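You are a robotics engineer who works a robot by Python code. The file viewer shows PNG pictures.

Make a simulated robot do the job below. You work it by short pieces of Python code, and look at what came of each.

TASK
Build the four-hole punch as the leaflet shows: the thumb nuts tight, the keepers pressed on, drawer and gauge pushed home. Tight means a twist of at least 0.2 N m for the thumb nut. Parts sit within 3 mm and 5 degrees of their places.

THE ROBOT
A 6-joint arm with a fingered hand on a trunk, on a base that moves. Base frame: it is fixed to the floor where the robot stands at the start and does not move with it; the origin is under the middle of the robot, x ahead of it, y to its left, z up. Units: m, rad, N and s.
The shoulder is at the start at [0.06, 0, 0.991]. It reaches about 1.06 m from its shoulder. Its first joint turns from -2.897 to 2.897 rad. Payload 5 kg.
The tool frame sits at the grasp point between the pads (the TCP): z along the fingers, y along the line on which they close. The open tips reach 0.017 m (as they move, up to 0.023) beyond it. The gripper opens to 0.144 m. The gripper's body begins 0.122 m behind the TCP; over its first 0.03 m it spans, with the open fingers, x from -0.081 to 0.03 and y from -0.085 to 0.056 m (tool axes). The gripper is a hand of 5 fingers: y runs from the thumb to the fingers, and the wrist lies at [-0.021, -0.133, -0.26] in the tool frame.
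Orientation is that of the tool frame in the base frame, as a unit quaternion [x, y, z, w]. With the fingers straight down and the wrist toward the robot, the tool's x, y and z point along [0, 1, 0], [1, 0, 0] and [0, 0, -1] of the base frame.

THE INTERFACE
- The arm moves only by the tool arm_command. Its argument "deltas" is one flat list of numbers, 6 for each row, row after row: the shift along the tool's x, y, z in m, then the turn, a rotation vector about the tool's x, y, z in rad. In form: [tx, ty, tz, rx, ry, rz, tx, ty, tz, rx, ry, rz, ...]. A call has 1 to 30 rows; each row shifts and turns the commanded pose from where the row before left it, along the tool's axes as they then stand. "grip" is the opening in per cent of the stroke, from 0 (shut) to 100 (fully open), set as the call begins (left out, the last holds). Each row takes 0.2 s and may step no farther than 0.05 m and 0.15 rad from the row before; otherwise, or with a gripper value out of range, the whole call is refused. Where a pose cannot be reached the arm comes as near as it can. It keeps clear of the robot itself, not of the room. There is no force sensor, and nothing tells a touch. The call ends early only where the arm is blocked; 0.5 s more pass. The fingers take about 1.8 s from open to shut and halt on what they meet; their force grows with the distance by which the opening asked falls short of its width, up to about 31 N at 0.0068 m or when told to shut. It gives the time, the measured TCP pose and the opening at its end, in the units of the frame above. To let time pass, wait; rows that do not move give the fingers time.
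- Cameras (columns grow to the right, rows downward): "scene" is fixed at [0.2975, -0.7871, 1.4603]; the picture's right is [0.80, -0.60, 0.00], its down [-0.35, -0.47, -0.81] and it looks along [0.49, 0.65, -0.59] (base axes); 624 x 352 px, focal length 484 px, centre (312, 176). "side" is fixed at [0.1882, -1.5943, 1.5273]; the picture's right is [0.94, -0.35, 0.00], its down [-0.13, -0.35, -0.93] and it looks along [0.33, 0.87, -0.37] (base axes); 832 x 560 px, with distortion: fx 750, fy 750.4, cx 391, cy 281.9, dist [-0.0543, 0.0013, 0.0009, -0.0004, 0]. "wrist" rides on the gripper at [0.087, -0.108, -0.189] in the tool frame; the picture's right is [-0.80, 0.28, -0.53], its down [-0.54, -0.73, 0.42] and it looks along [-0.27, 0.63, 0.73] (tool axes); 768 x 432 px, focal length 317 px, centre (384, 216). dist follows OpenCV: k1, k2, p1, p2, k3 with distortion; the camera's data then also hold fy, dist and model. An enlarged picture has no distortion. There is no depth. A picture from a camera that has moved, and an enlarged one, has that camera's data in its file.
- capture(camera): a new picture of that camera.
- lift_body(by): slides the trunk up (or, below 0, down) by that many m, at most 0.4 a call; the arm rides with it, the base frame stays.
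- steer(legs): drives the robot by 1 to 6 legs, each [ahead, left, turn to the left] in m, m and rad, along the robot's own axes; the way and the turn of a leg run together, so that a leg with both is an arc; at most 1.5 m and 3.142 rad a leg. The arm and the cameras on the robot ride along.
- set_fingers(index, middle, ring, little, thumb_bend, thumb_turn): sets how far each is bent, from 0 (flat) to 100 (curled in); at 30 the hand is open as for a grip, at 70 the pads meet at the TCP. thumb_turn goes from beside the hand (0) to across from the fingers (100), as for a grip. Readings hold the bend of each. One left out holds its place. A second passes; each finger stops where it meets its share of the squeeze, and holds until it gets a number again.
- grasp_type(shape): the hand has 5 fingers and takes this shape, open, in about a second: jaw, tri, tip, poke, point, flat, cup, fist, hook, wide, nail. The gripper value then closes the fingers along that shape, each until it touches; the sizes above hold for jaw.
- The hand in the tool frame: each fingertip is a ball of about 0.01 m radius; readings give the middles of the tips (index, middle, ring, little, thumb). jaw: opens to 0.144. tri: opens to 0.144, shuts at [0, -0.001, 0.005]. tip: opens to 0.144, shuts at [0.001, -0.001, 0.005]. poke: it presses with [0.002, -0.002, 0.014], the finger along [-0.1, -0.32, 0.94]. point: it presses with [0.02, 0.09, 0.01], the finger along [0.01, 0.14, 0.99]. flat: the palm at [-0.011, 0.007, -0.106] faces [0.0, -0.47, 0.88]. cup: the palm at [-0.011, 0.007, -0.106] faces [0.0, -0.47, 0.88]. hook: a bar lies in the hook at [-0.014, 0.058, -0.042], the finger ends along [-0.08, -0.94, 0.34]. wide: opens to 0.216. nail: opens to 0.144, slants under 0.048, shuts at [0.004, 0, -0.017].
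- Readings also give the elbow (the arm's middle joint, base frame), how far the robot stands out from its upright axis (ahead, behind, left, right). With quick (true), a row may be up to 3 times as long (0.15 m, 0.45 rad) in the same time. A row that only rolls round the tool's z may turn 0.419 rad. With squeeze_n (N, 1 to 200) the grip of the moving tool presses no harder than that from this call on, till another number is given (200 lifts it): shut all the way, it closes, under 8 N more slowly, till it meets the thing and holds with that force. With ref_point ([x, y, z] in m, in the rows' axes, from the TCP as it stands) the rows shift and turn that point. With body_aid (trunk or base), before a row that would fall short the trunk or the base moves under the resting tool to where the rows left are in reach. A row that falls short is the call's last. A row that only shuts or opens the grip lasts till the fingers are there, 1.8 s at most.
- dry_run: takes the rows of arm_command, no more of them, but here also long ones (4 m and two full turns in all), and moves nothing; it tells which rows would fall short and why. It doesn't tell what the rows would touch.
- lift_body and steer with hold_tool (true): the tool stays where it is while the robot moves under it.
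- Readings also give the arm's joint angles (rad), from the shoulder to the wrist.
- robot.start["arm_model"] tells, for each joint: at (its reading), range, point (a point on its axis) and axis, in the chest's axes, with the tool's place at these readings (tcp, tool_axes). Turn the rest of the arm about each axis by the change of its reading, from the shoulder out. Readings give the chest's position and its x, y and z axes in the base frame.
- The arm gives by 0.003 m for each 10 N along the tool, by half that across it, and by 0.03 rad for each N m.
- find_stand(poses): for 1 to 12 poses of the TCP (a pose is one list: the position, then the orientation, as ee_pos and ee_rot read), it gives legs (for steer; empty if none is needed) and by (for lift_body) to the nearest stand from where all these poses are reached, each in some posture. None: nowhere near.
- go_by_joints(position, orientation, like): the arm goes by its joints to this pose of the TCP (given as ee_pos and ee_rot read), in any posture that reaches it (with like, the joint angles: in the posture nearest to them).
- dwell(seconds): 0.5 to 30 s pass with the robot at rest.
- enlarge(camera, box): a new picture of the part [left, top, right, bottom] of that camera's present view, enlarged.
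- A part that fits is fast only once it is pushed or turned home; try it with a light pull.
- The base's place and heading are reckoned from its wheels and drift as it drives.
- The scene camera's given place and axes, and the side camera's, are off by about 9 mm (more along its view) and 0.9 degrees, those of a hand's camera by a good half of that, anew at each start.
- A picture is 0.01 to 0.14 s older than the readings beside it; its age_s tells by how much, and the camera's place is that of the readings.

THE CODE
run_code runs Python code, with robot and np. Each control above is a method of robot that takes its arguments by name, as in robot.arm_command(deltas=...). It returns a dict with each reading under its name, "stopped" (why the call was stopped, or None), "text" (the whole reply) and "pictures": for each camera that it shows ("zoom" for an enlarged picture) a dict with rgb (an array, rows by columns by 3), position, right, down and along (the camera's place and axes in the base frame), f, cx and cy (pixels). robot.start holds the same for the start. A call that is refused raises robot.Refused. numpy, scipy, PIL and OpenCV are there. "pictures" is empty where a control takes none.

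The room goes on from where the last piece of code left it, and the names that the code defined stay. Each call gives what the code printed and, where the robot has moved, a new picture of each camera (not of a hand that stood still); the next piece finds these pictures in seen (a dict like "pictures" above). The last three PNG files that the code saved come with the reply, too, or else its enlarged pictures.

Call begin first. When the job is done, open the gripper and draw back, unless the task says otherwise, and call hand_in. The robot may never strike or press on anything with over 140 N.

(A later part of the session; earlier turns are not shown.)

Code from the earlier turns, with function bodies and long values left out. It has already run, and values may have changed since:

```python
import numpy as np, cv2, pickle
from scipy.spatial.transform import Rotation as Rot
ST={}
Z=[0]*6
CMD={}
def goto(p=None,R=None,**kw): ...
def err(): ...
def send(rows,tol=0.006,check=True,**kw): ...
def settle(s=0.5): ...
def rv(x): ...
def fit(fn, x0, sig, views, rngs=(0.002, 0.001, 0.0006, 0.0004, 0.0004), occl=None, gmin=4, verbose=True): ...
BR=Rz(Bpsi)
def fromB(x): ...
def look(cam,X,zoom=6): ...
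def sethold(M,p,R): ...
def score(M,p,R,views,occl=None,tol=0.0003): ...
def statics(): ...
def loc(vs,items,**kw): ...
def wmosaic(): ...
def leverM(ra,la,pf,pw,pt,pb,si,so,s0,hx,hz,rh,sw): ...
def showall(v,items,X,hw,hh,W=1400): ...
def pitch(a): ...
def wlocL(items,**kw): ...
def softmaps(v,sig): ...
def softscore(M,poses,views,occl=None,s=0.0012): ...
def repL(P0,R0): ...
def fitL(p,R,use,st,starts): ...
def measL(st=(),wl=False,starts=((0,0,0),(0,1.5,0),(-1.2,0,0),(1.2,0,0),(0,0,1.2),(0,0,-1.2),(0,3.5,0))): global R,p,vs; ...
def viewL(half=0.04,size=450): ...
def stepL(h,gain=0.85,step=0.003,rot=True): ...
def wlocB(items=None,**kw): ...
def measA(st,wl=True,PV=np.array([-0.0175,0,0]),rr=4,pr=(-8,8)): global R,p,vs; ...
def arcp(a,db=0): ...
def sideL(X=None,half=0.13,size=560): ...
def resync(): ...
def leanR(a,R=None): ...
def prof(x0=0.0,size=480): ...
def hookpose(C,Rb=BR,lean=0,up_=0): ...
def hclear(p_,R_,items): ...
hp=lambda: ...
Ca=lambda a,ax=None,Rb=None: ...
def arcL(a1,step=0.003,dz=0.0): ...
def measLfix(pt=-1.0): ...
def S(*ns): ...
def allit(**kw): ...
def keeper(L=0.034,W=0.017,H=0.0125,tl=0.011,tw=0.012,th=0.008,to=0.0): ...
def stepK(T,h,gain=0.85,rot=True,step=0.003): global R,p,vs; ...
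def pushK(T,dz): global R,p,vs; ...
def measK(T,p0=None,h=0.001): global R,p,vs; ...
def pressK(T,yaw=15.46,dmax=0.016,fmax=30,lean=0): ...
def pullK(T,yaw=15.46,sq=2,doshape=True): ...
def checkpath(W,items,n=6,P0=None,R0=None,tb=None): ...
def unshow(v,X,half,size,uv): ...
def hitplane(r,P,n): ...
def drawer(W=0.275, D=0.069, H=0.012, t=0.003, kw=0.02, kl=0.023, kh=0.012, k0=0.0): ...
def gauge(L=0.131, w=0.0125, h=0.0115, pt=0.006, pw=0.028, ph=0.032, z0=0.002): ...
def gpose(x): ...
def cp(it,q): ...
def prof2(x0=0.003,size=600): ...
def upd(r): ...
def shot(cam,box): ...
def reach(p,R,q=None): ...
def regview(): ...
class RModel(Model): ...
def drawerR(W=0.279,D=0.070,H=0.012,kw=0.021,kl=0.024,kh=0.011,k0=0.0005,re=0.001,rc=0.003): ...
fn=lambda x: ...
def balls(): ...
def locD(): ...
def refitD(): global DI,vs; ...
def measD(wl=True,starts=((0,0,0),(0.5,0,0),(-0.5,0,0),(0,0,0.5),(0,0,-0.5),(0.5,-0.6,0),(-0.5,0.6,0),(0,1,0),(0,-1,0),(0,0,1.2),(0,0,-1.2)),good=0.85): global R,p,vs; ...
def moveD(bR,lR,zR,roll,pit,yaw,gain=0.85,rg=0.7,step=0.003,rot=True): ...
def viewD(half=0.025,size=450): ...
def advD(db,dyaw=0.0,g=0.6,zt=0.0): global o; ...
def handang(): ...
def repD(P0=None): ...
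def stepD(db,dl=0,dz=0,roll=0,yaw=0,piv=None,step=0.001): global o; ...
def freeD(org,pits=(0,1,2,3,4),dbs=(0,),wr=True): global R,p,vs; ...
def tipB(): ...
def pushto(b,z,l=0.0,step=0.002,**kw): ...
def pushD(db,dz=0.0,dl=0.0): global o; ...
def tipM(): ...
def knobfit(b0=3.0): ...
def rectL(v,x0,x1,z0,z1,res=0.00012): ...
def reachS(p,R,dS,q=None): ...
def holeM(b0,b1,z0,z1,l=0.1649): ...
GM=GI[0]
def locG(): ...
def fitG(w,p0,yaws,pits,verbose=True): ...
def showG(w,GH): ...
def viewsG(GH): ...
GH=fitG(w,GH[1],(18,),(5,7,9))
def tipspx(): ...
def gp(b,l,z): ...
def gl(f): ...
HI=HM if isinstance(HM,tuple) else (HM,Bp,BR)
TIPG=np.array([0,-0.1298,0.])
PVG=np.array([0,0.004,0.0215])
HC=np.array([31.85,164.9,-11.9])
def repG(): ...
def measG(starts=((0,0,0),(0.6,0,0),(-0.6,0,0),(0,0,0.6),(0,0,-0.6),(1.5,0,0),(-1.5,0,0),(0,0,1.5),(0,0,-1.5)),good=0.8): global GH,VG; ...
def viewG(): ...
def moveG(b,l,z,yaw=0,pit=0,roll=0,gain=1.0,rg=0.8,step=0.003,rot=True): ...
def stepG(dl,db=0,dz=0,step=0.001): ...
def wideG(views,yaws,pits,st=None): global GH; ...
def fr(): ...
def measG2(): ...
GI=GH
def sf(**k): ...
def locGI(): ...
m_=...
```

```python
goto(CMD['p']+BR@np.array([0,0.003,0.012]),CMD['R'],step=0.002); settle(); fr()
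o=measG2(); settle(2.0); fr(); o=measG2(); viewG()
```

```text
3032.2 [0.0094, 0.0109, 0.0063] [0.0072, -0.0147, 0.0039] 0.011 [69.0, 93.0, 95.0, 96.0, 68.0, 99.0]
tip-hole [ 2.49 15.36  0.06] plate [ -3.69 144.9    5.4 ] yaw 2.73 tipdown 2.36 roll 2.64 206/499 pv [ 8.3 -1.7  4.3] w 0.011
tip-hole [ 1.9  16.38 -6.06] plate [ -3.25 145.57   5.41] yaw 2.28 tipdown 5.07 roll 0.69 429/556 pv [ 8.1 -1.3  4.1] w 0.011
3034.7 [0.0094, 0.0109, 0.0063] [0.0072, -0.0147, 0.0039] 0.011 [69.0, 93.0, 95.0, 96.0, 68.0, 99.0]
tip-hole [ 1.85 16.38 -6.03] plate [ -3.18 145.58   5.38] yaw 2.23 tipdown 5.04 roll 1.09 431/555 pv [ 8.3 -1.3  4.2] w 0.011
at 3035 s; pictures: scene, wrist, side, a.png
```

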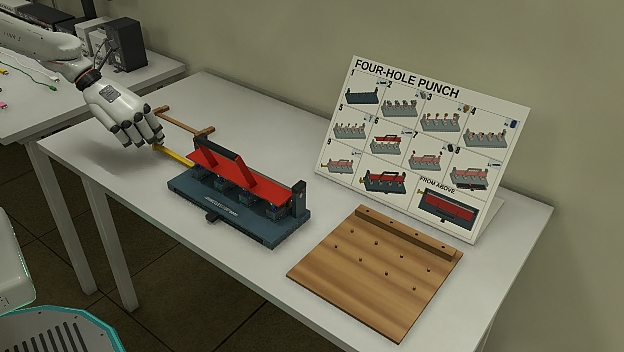

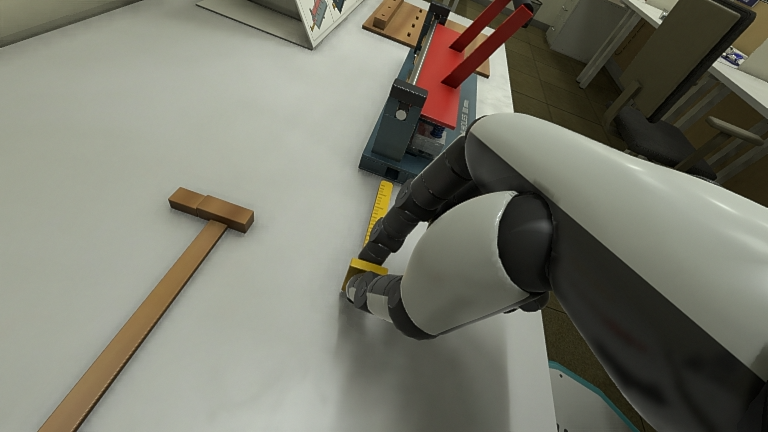

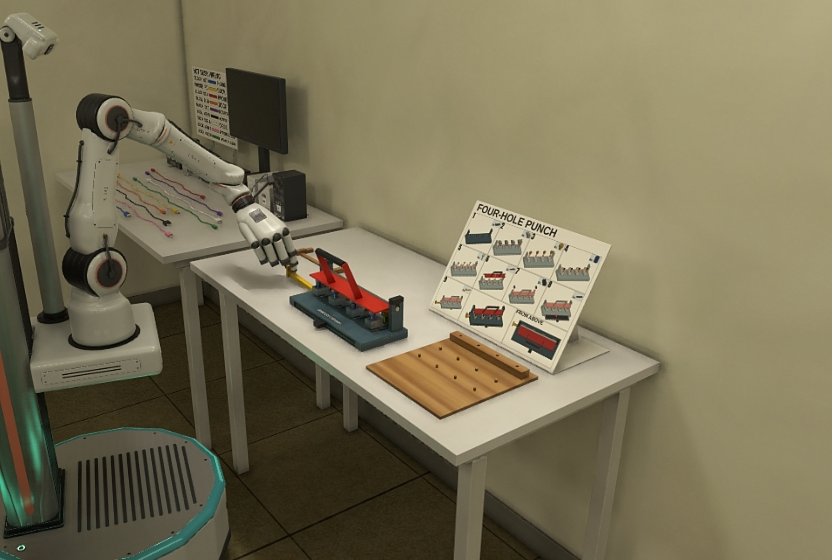

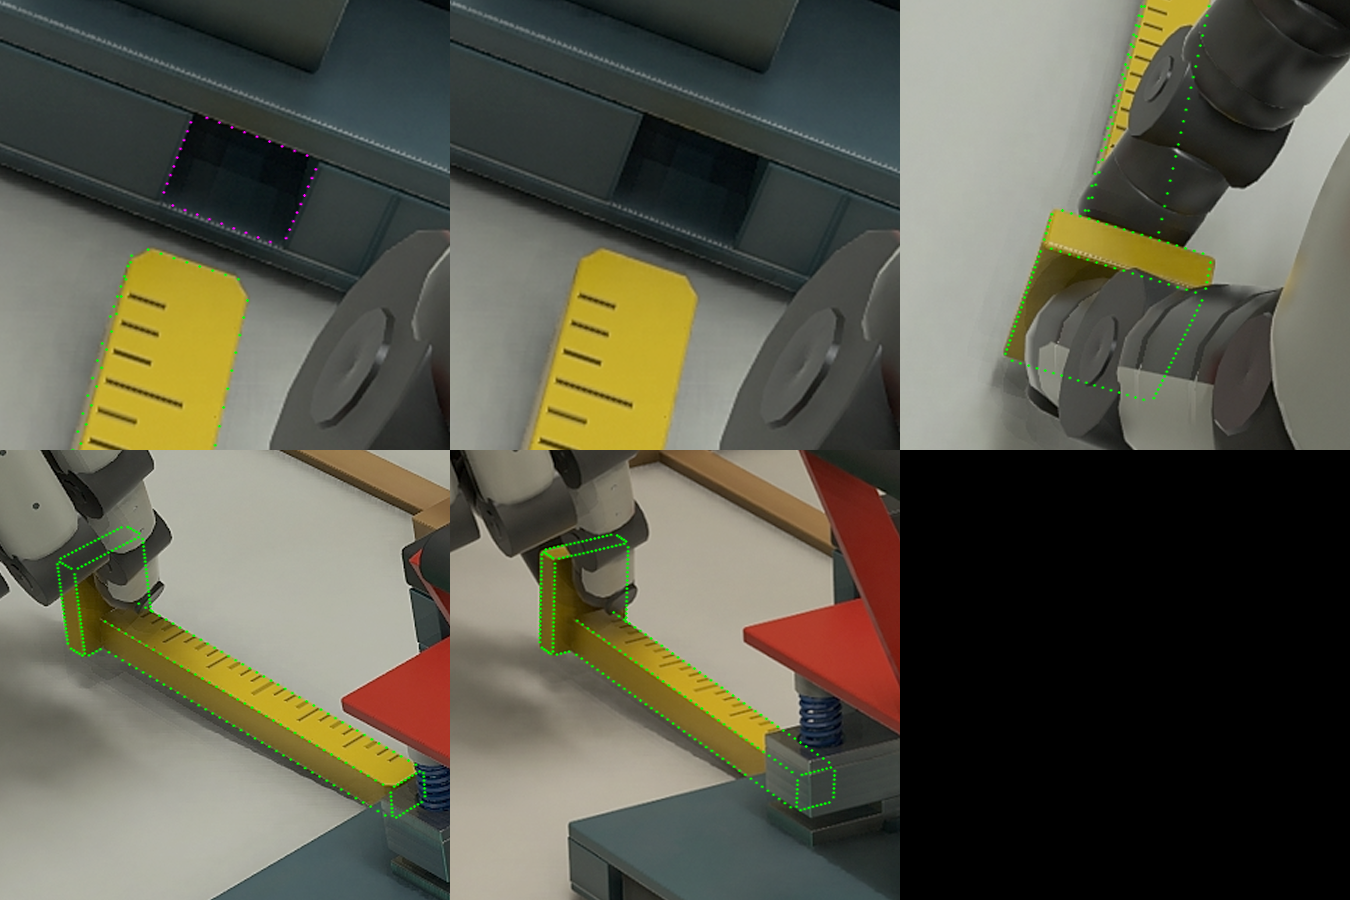

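```python
sf(index=70.2,thumb_bend=70.8); settle(1.0); fr()
o=measG2()
goto(CMD['p']+BR@np.array([0,0.0,0.008]),CMD['R'],step=0.002); settle(); fr()
o=measG2(); viewG()
```

```text
3036.2 [0.008, 0.0104, 0.0064] [0.0068, -0.0151, 0.005] 0.0098 [70.0, 93.0, 95.0, 96.0, 69.0, 99.0]
3037.2 [0.007, 0.01, 0.0058] [0.0068, -0.0151, 0.005] 0.0098 [70.0, 93.0, 95.0, 96.0, 69.0, 99.0]
tip-hole [-5.08 16.58 -3.82] plate [ -3.63 146.1    4.58] yaw -0.64 tipdown 3.71 roll 0.44 406/512 pv [ 7.5 -2.3  4.7] w 0.0098
3039.3 [0.007, 0.01, 0.0058] [0.0068, -0.0151, 0.005] 0.0098 [70.0, 93.0, 95.0, 96.0, 69.0, 99.0]
tip-hole [-5.23 16.75  4.24] plate [ -3.63 146.29  12.32] yaw -0.71 tipdown 3.57 roll 0.27 430/542 pv [ 7.3 -2.1  5.1] w 0.0098
at 3040 s; pictures: scene, wrist, side, a.png
```

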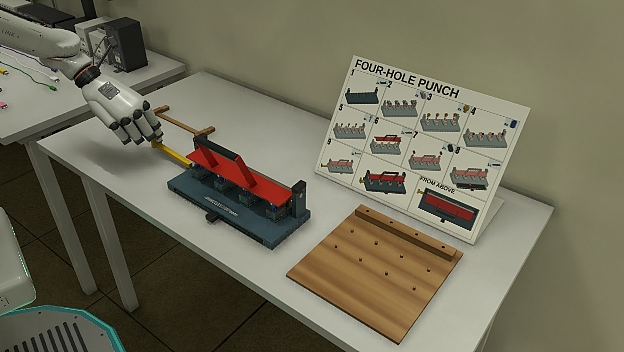

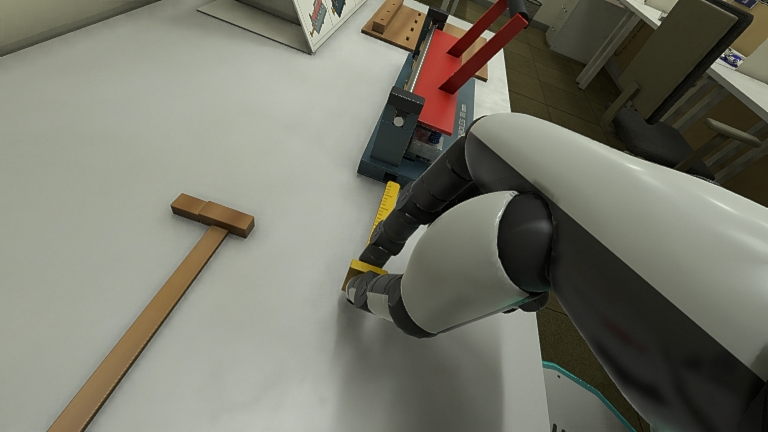

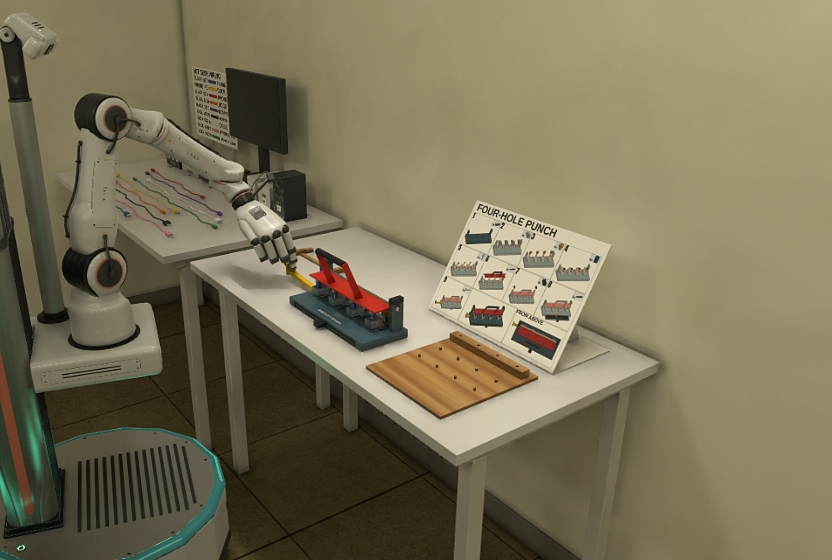

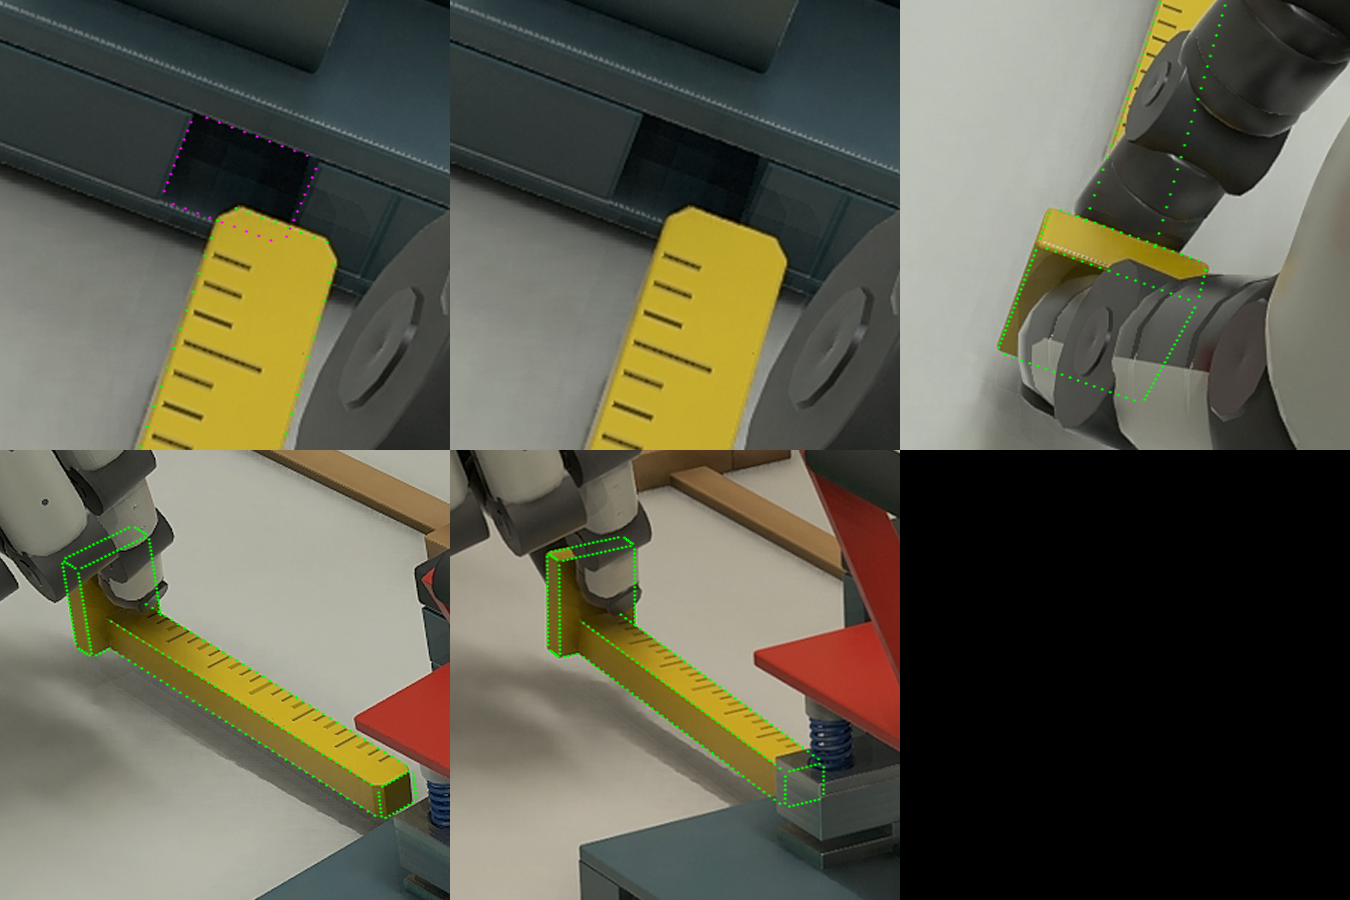

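```python
def okG():
    if ST['score'][0]<0.62*ST['score'][1]: raise RuntimeError('lost')
try:
    o=moveG(0,12,0.5,rg=1.0); okG(); fr()
    o=moveG(0,5,0.3); okG(); fr()
    o=moveG(0,2,0.2,rot=False,gain=0.9); okG(); fr()
except RuntimeError as e: print(e)
viewG()
```

```text
tip-hole [-0.83 13.12 -0.23] plate [ -0.18 142.91   0.67] yaw -0.29 tipdown 0.40 roll 0.31 454/522 pv [ 7.5 -2.1  5.2] w 0.0098
3042.0 [0.007, 0.01, 0.0058] [0.0068, -0.0151, 0.005] 0.0098 [70.0, 93.0, 95.0, 96.0, 69.0, 99.0]
tip-hole [0.27 4.32 1.07] plate [ -0.31 134.12   0.45] yaw 0.25 tipdown -0.27 roll 0.17 406/500 pv [ 7.4 -2.1  5.1] w 0.0098
3043.5 [0.007, 0.01, 0.0058] [0.0068, -0.0151, 0.005] 0.0098 [70.0, 93.0, 95.0, 96.0, 69.0, 99.0]
tip-hole [-0.62  2.48 -0.28] plate [ -1.17 132.28  -0.95] yaw 0.24 tipdown -0.30 roll 0.18 404/497 pv [ 7.4 -2.1  5.1] w 0.0098
3044.6 [0.007, 0.01, 0.0058] [0.0068, -0.0151, 0.005] 0.0098 [70.0, 93.0, 95.0, 96.0, 69.0, 99.0]
at 3045 s; pictures: scene, wrist, side, a.png
```

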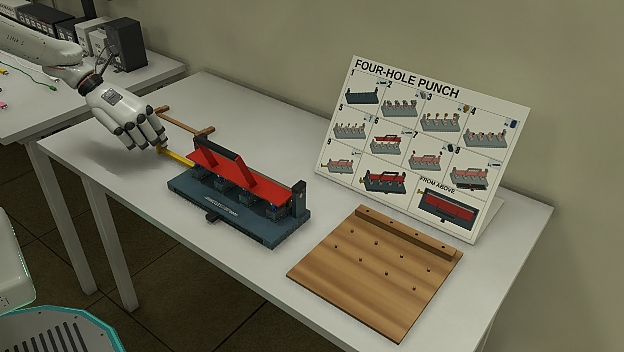

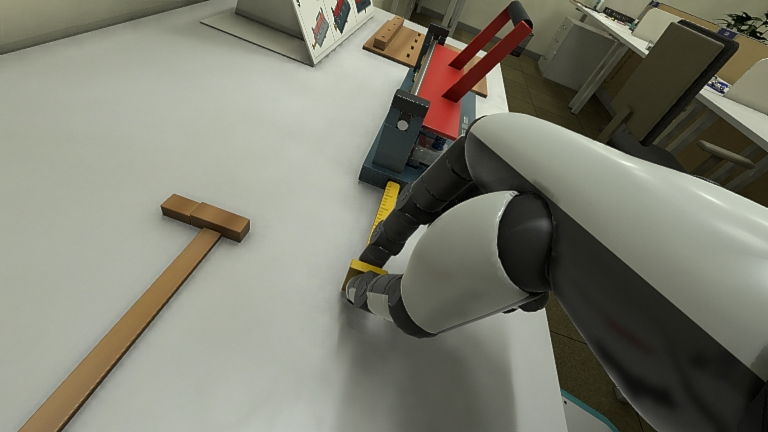

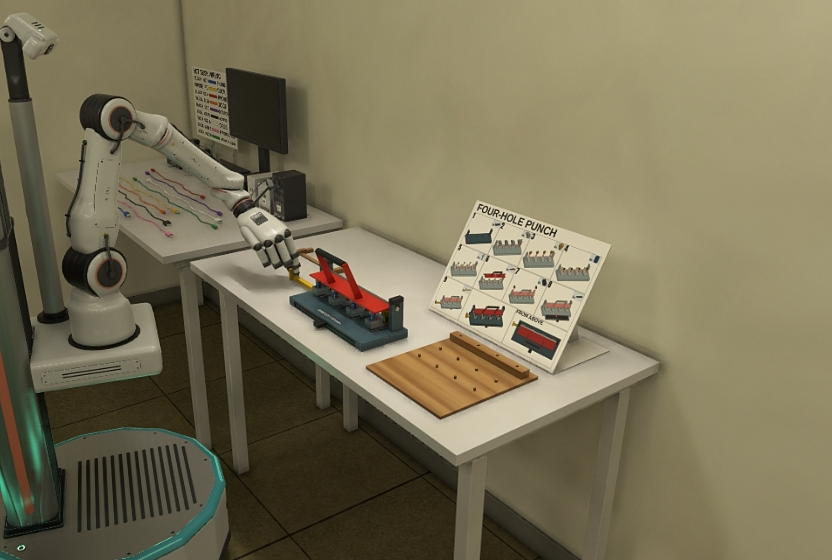

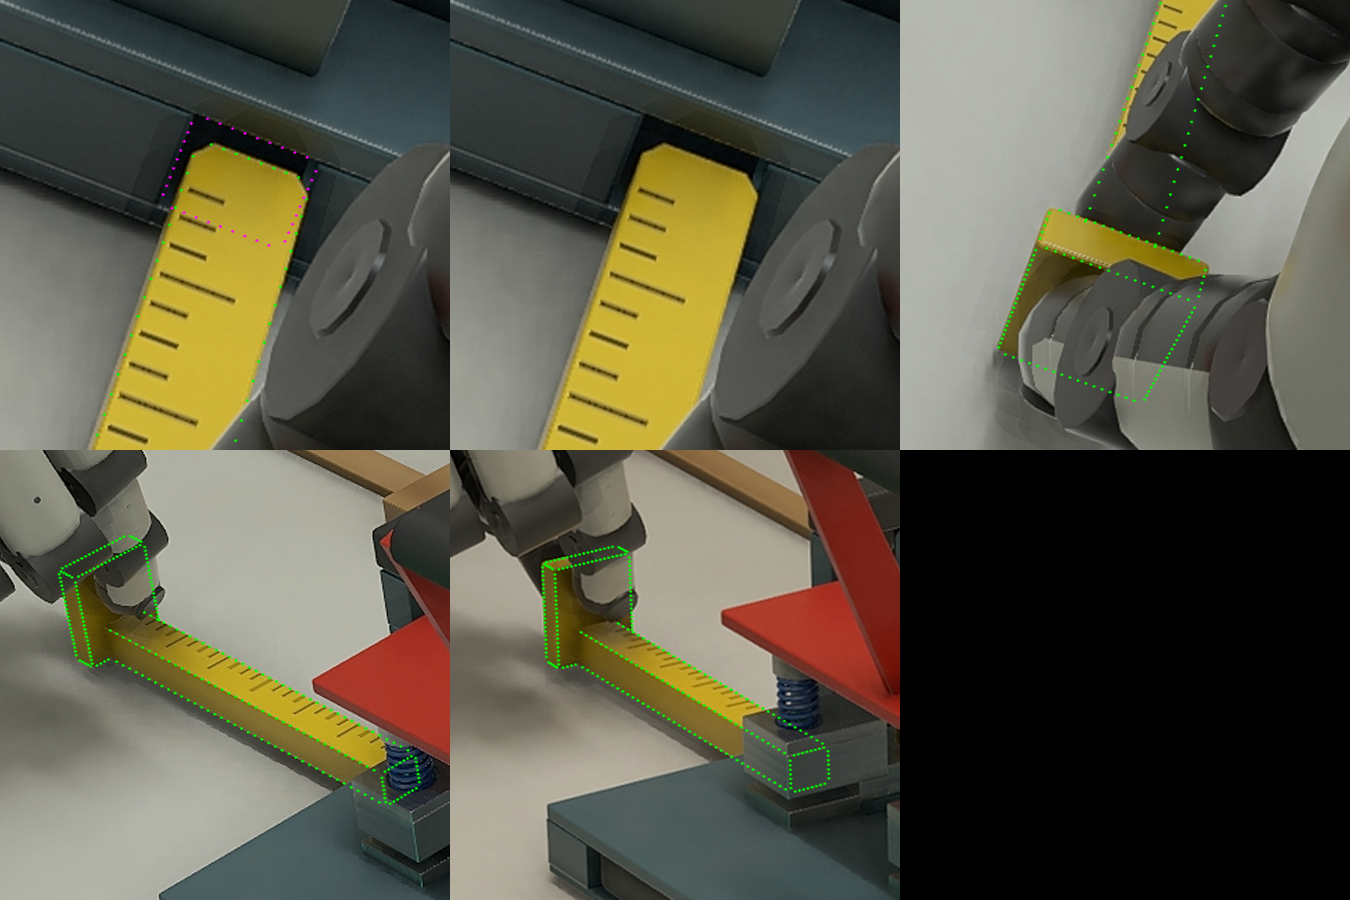

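```python
def stepG(dl,db=0,dz=0,step=0.001):
    goto(CMD['p']+BR@np.array([db,dl,dz])/1000,CMD['R'],step=step); o=measG(); okG(); return o
try:
    o=stepG(-1.5,0.5,0.5)
    if abs(o[0][0])<0.8 and abs(o[0][2]-0.15)<0.55:
        o=stepG(-2.0); o=stepG(-2.0)
except RuntimeError as e: print(e)
fr(); viewG()
```

```text
tip-hole [0.13 1.01 0.28] plate [ -0.39 130.81  -0.37] yaw 0.23 tipdown -0.29 roll 0.20 399/484 pv [ 7.4 -2.1  5.1] w 0.0098
tip-hole [ 0.63  0.42 -6.19] plate [  1.   129.96   2.07] yaw -0.17 tipdown 3.65 roll -0.40 386/463 pv [ 8.9 -1.4  3.6] w 0.0082
tip-hole [ 0.88 -1.84 -6.46] plate [  1.73 127.8   -0.17] yaw -0.38 tipdown 2.78 roll -0.82 341/456 pv [ 8.6 -1.1  5.9] w 0.0081
3048.4 [0.0079, 0.0088, 0.0048] [0.009, -0.0142, 0.0057] 0.0081 [70.0, 93.0, 95.0, 96.0, 70.0, 98.0]
at 3048 s; pictures: scene, wrist, side, a.png
```

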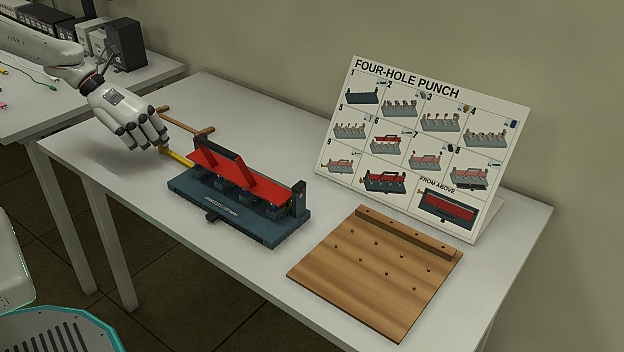

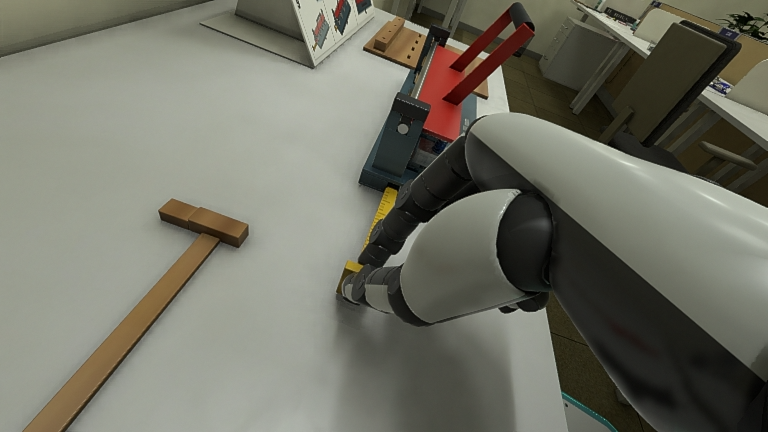

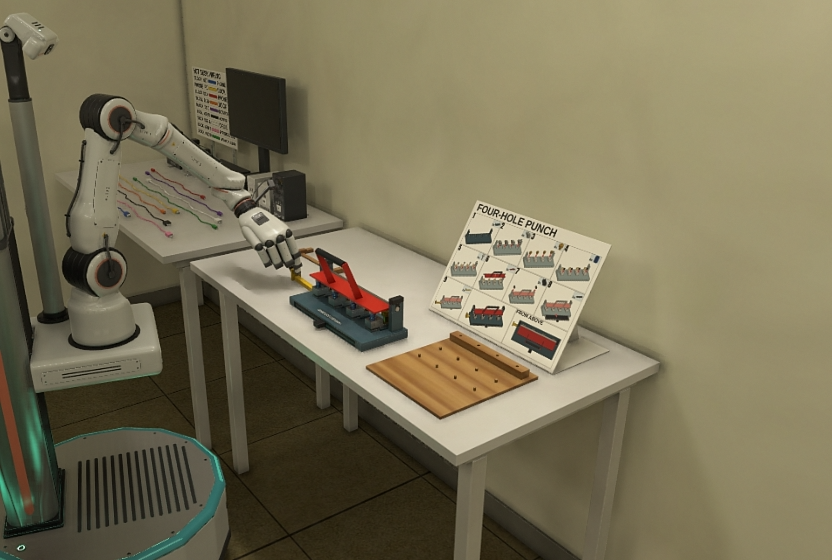

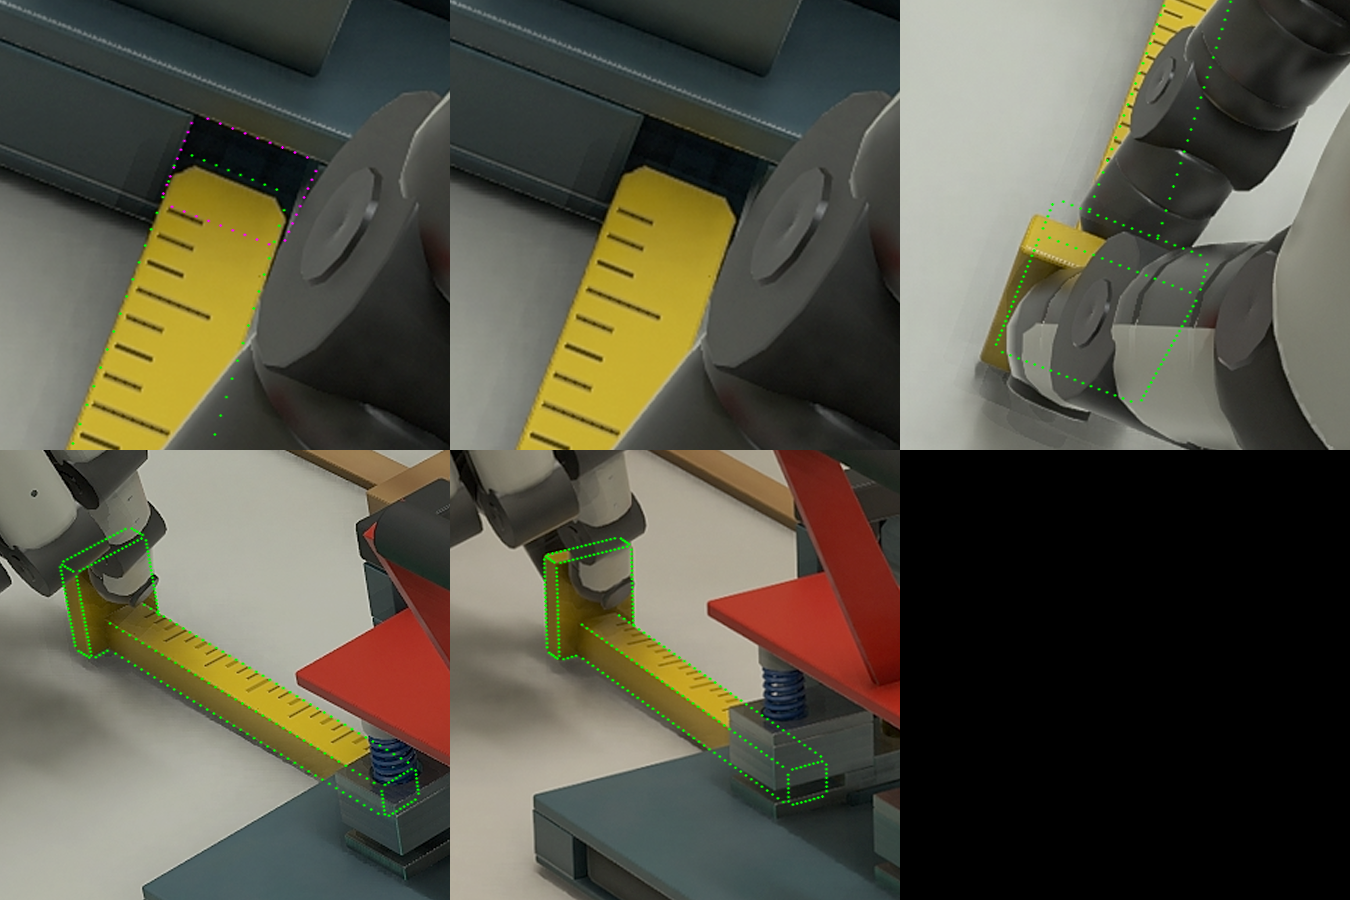

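```python
goto(CMD['p']+BR@np.array([0,0.006,0]),CMD['R'],step=0.001); settle(); fr()
o=measG2(); fr(); viewG(); print(err())
```

```text
3050.3 [0.0086, 0.0106, 0.005] [0.0101, -0.0126, 0.0058] 0.0077 [70.0, 93.0, 95.0, 96.0, 70.0, 98.0]
tip-hole [-5.37  1.91 -3.18] plate [  2.   131.48  -0.79] yaw -3.26 tipdown 1.05 roll -0.37 373/461 pv [ 9.  -1.   6.3] w 0.0077
3050.8 [0.0086, 0.0106, 0.005] [0.0101, -0.0126, 0.0058] 0.0077 [70.0, 93.0, 95.0, 96.0, 70.0, 98.0]
(array([ 0.6067, -0.6341,  0.5935]), array([ 0.1153, -0.1932,  0.0969]))
at 3051 s; pictures: scene, wrist, side, a.png
```

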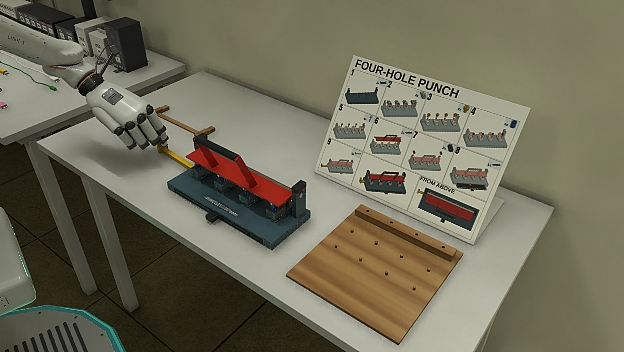

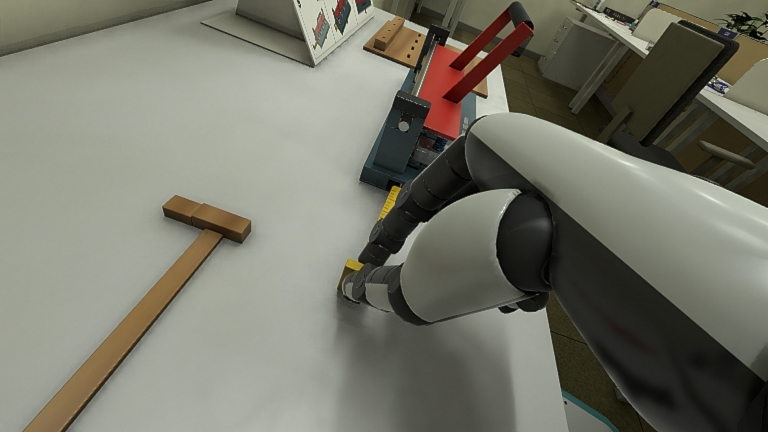

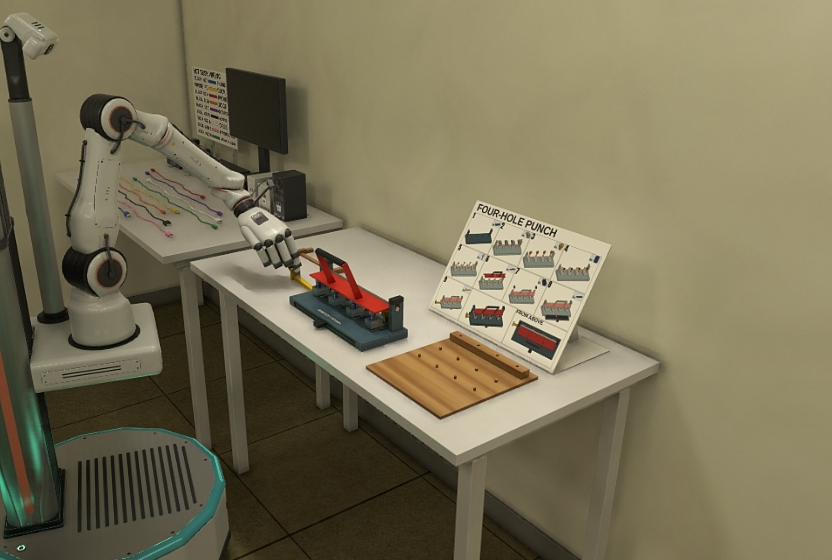

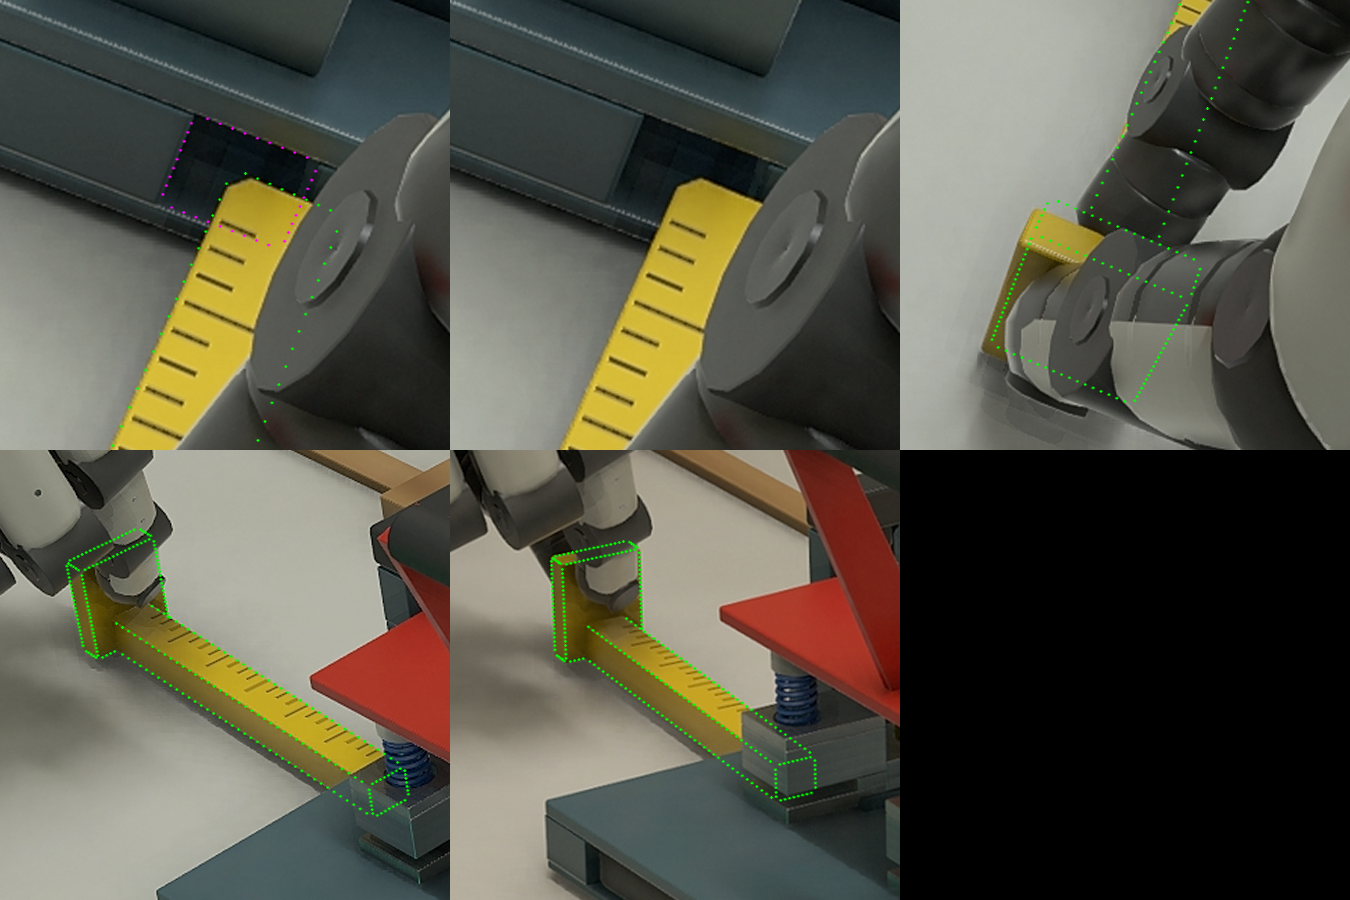

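```python
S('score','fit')
def bestG(views,dps,angs,st=None):
    global GH
    st=statics() if st is None else st
    c0=GH[1]+GH[2]@PVG; Rb=GH[2]; res=[]
    for dp in dps:
        for an in angs:
            c=c0+BR@np.array(dp)/1000; R1=rv(BR@np.radians(an))@Rb
            fn=lambda x:(GM,c+x[:3]-R1@rv(x[3:])@PVG,R1@rv(x[3:]))
            x=fit(fn,np.zeros(6),np.r_[[0.002]*3,0.03,0.04,0.03],views,rngs=(0.0015,0.001,0.0007,0.0005),occl=st,verbose=False)
            ss=[score(*fn(x),[v],st) for v in views]; sc=np.mean([a/max(b,1) for a,b in ss])
            res.append((sc,ss,fn(x)[1:]))
    res.sort(key=lambda t:-t[0]); print([round(t[0],2) for t in res[:5]],[(int(a),int(b)) for a,b in res[0][1]])
    ST['score']=tuple(np.sum(res[0][1],0)); sethold(GM,*res[0][2]); GH=(GM,)+tuple(res[0][2]); return repG()
o=bestG(VG,[(0,0,0),(0,2,1),(1,2,1),(1,3,2),(0,3,0),(2,2,0)],[(0,0,0),(1,0,0),(0,0,-1)]); viewG()
```

```text
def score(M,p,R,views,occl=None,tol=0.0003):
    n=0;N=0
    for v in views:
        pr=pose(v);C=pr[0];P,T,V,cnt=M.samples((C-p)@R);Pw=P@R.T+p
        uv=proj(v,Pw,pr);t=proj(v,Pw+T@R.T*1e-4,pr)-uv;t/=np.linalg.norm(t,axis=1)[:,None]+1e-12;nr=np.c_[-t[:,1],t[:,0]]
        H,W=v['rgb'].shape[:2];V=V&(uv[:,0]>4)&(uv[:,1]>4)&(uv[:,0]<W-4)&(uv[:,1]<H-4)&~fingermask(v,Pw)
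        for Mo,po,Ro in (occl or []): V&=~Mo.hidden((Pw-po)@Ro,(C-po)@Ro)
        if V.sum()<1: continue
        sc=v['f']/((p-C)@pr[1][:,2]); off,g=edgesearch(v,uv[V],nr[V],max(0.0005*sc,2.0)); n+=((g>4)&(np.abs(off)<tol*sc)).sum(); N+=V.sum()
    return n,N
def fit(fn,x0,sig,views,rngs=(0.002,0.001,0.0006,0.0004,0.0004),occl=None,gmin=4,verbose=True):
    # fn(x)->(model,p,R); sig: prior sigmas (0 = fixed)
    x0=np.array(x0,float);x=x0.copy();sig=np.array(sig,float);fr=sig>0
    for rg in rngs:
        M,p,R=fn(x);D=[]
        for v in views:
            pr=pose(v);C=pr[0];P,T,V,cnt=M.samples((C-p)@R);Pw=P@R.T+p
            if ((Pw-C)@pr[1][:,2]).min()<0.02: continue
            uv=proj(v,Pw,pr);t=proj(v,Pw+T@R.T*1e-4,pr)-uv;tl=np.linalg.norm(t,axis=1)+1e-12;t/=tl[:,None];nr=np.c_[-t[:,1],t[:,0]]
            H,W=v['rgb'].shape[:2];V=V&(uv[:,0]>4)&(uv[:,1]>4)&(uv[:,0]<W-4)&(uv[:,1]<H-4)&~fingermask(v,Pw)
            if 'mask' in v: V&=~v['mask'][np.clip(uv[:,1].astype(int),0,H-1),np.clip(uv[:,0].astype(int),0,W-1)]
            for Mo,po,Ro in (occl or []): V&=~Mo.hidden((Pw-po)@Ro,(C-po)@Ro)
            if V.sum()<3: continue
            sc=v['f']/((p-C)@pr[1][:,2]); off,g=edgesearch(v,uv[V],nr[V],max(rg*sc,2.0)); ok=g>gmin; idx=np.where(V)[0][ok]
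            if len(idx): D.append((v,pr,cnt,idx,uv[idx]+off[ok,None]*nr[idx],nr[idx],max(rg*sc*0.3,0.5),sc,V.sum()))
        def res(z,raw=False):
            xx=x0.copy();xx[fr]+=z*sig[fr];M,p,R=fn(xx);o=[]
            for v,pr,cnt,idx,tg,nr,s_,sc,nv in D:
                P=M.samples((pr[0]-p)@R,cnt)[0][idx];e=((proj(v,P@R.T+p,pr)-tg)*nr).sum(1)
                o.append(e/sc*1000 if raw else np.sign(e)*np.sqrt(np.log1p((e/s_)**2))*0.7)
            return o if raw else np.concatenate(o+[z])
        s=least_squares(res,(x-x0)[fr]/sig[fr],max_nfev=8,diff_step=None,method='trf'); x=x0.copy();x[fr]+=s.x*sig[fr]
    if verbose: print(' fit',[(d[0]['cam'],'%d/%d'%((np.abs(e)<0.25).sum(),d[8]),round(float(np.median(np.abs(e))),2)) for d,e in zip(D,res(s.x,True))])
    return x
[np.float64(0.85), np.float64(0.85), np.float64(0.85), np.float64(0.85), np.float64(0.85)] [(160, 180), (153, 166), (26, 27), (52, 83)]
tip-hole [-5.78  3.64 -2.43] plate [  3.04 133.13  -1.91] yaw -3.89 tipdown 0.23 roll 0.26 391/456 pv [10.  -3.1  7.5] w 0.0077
at 3051 s; pictures: a.png
```

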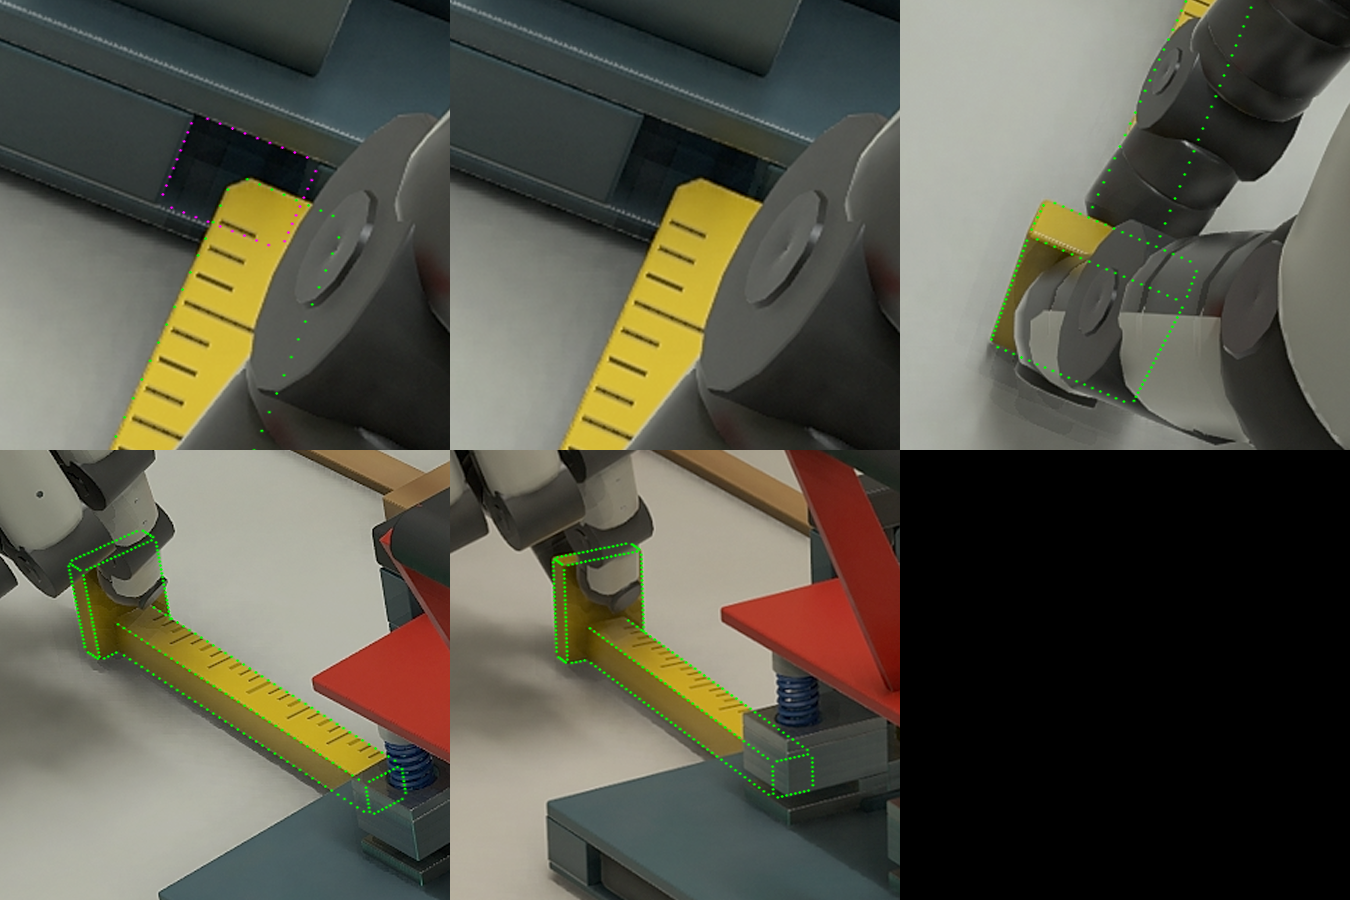

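```python
def measG3():
    o=measG()
    ss=[score(*GH,[v],statics()) for v in VG]; sc=np.mean([a/max(b,1) for a,b in ss])
    if sc<0.74:
        print('refit',round(sc,2)); o=bestG(VG,[(0,0,0),(0,2,1),(0,-2,-1),(1.5,0,0),(-1.5,0,0)],[(0,0,0),(2,0,0),(0,0,-2),(0,0,2)])
    return o
def moveG(b,l,z,yaw=0,pit=0,roll=0,gain=1.0,rg=0.8,step=0.003,rot=True):
    Rt=BR@Rot.from_euler('ZXY',[yaw,pit,roll],degrees=True).as_matrix(); Ct=fromB((HC+[b,l,z])/1000)
    D=rv(Rot.from_matrix(Rt@GH[2].T).as_rotvec()*rg) if rot else np.eye(3); C=GH[1]+GH[2]@TIPG
    goto(C+(Ct-C)*gain+D@(CMD['p']-C),D@CMD['R'],step=step,rstep=0.01); o=measG3(); okG(); return o
try:
    o=moveG(0,7,1.0,pit=2,rg=1.0); fr()
    o=moveG(0,3,1.0,pit=2,gain=0.9,step=0.001); fr()
except RuntimeError as e: print(e)
viewG()
```

```text
tip-hole [-0.35  7.55  0.52] plate [  0.06 137.25   5.48] yaw -0.18 tipdown 2.19 roll 0.04 373/455 pv [10.1 -3.   7.8] w 0.0077
3053.4 [0.0086, 0.0106, 0.005] [0.0101, -0.0126, 0.0058] 0.0077 [70.0, 93.0, 95.0, 96.0, 70.0, 98.0]
tip-hole [-0.78  2.9   0.38] plate [ -0.31 132.6    5.25] yaw -0.21 tipdown 2.15 roll 0.10 364/453 pv [10.1 -3.   7.7] w 0.0077
3055.1 [0.0086, 0.0106, 0.005] [0.0101, -0.0126, 0.0058] 0.0077 [70.0, 93.0, 95.0, 96.0, 70.0, 98.0]
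at 3055 s; pictures: scene, wrist, side, a.png
```

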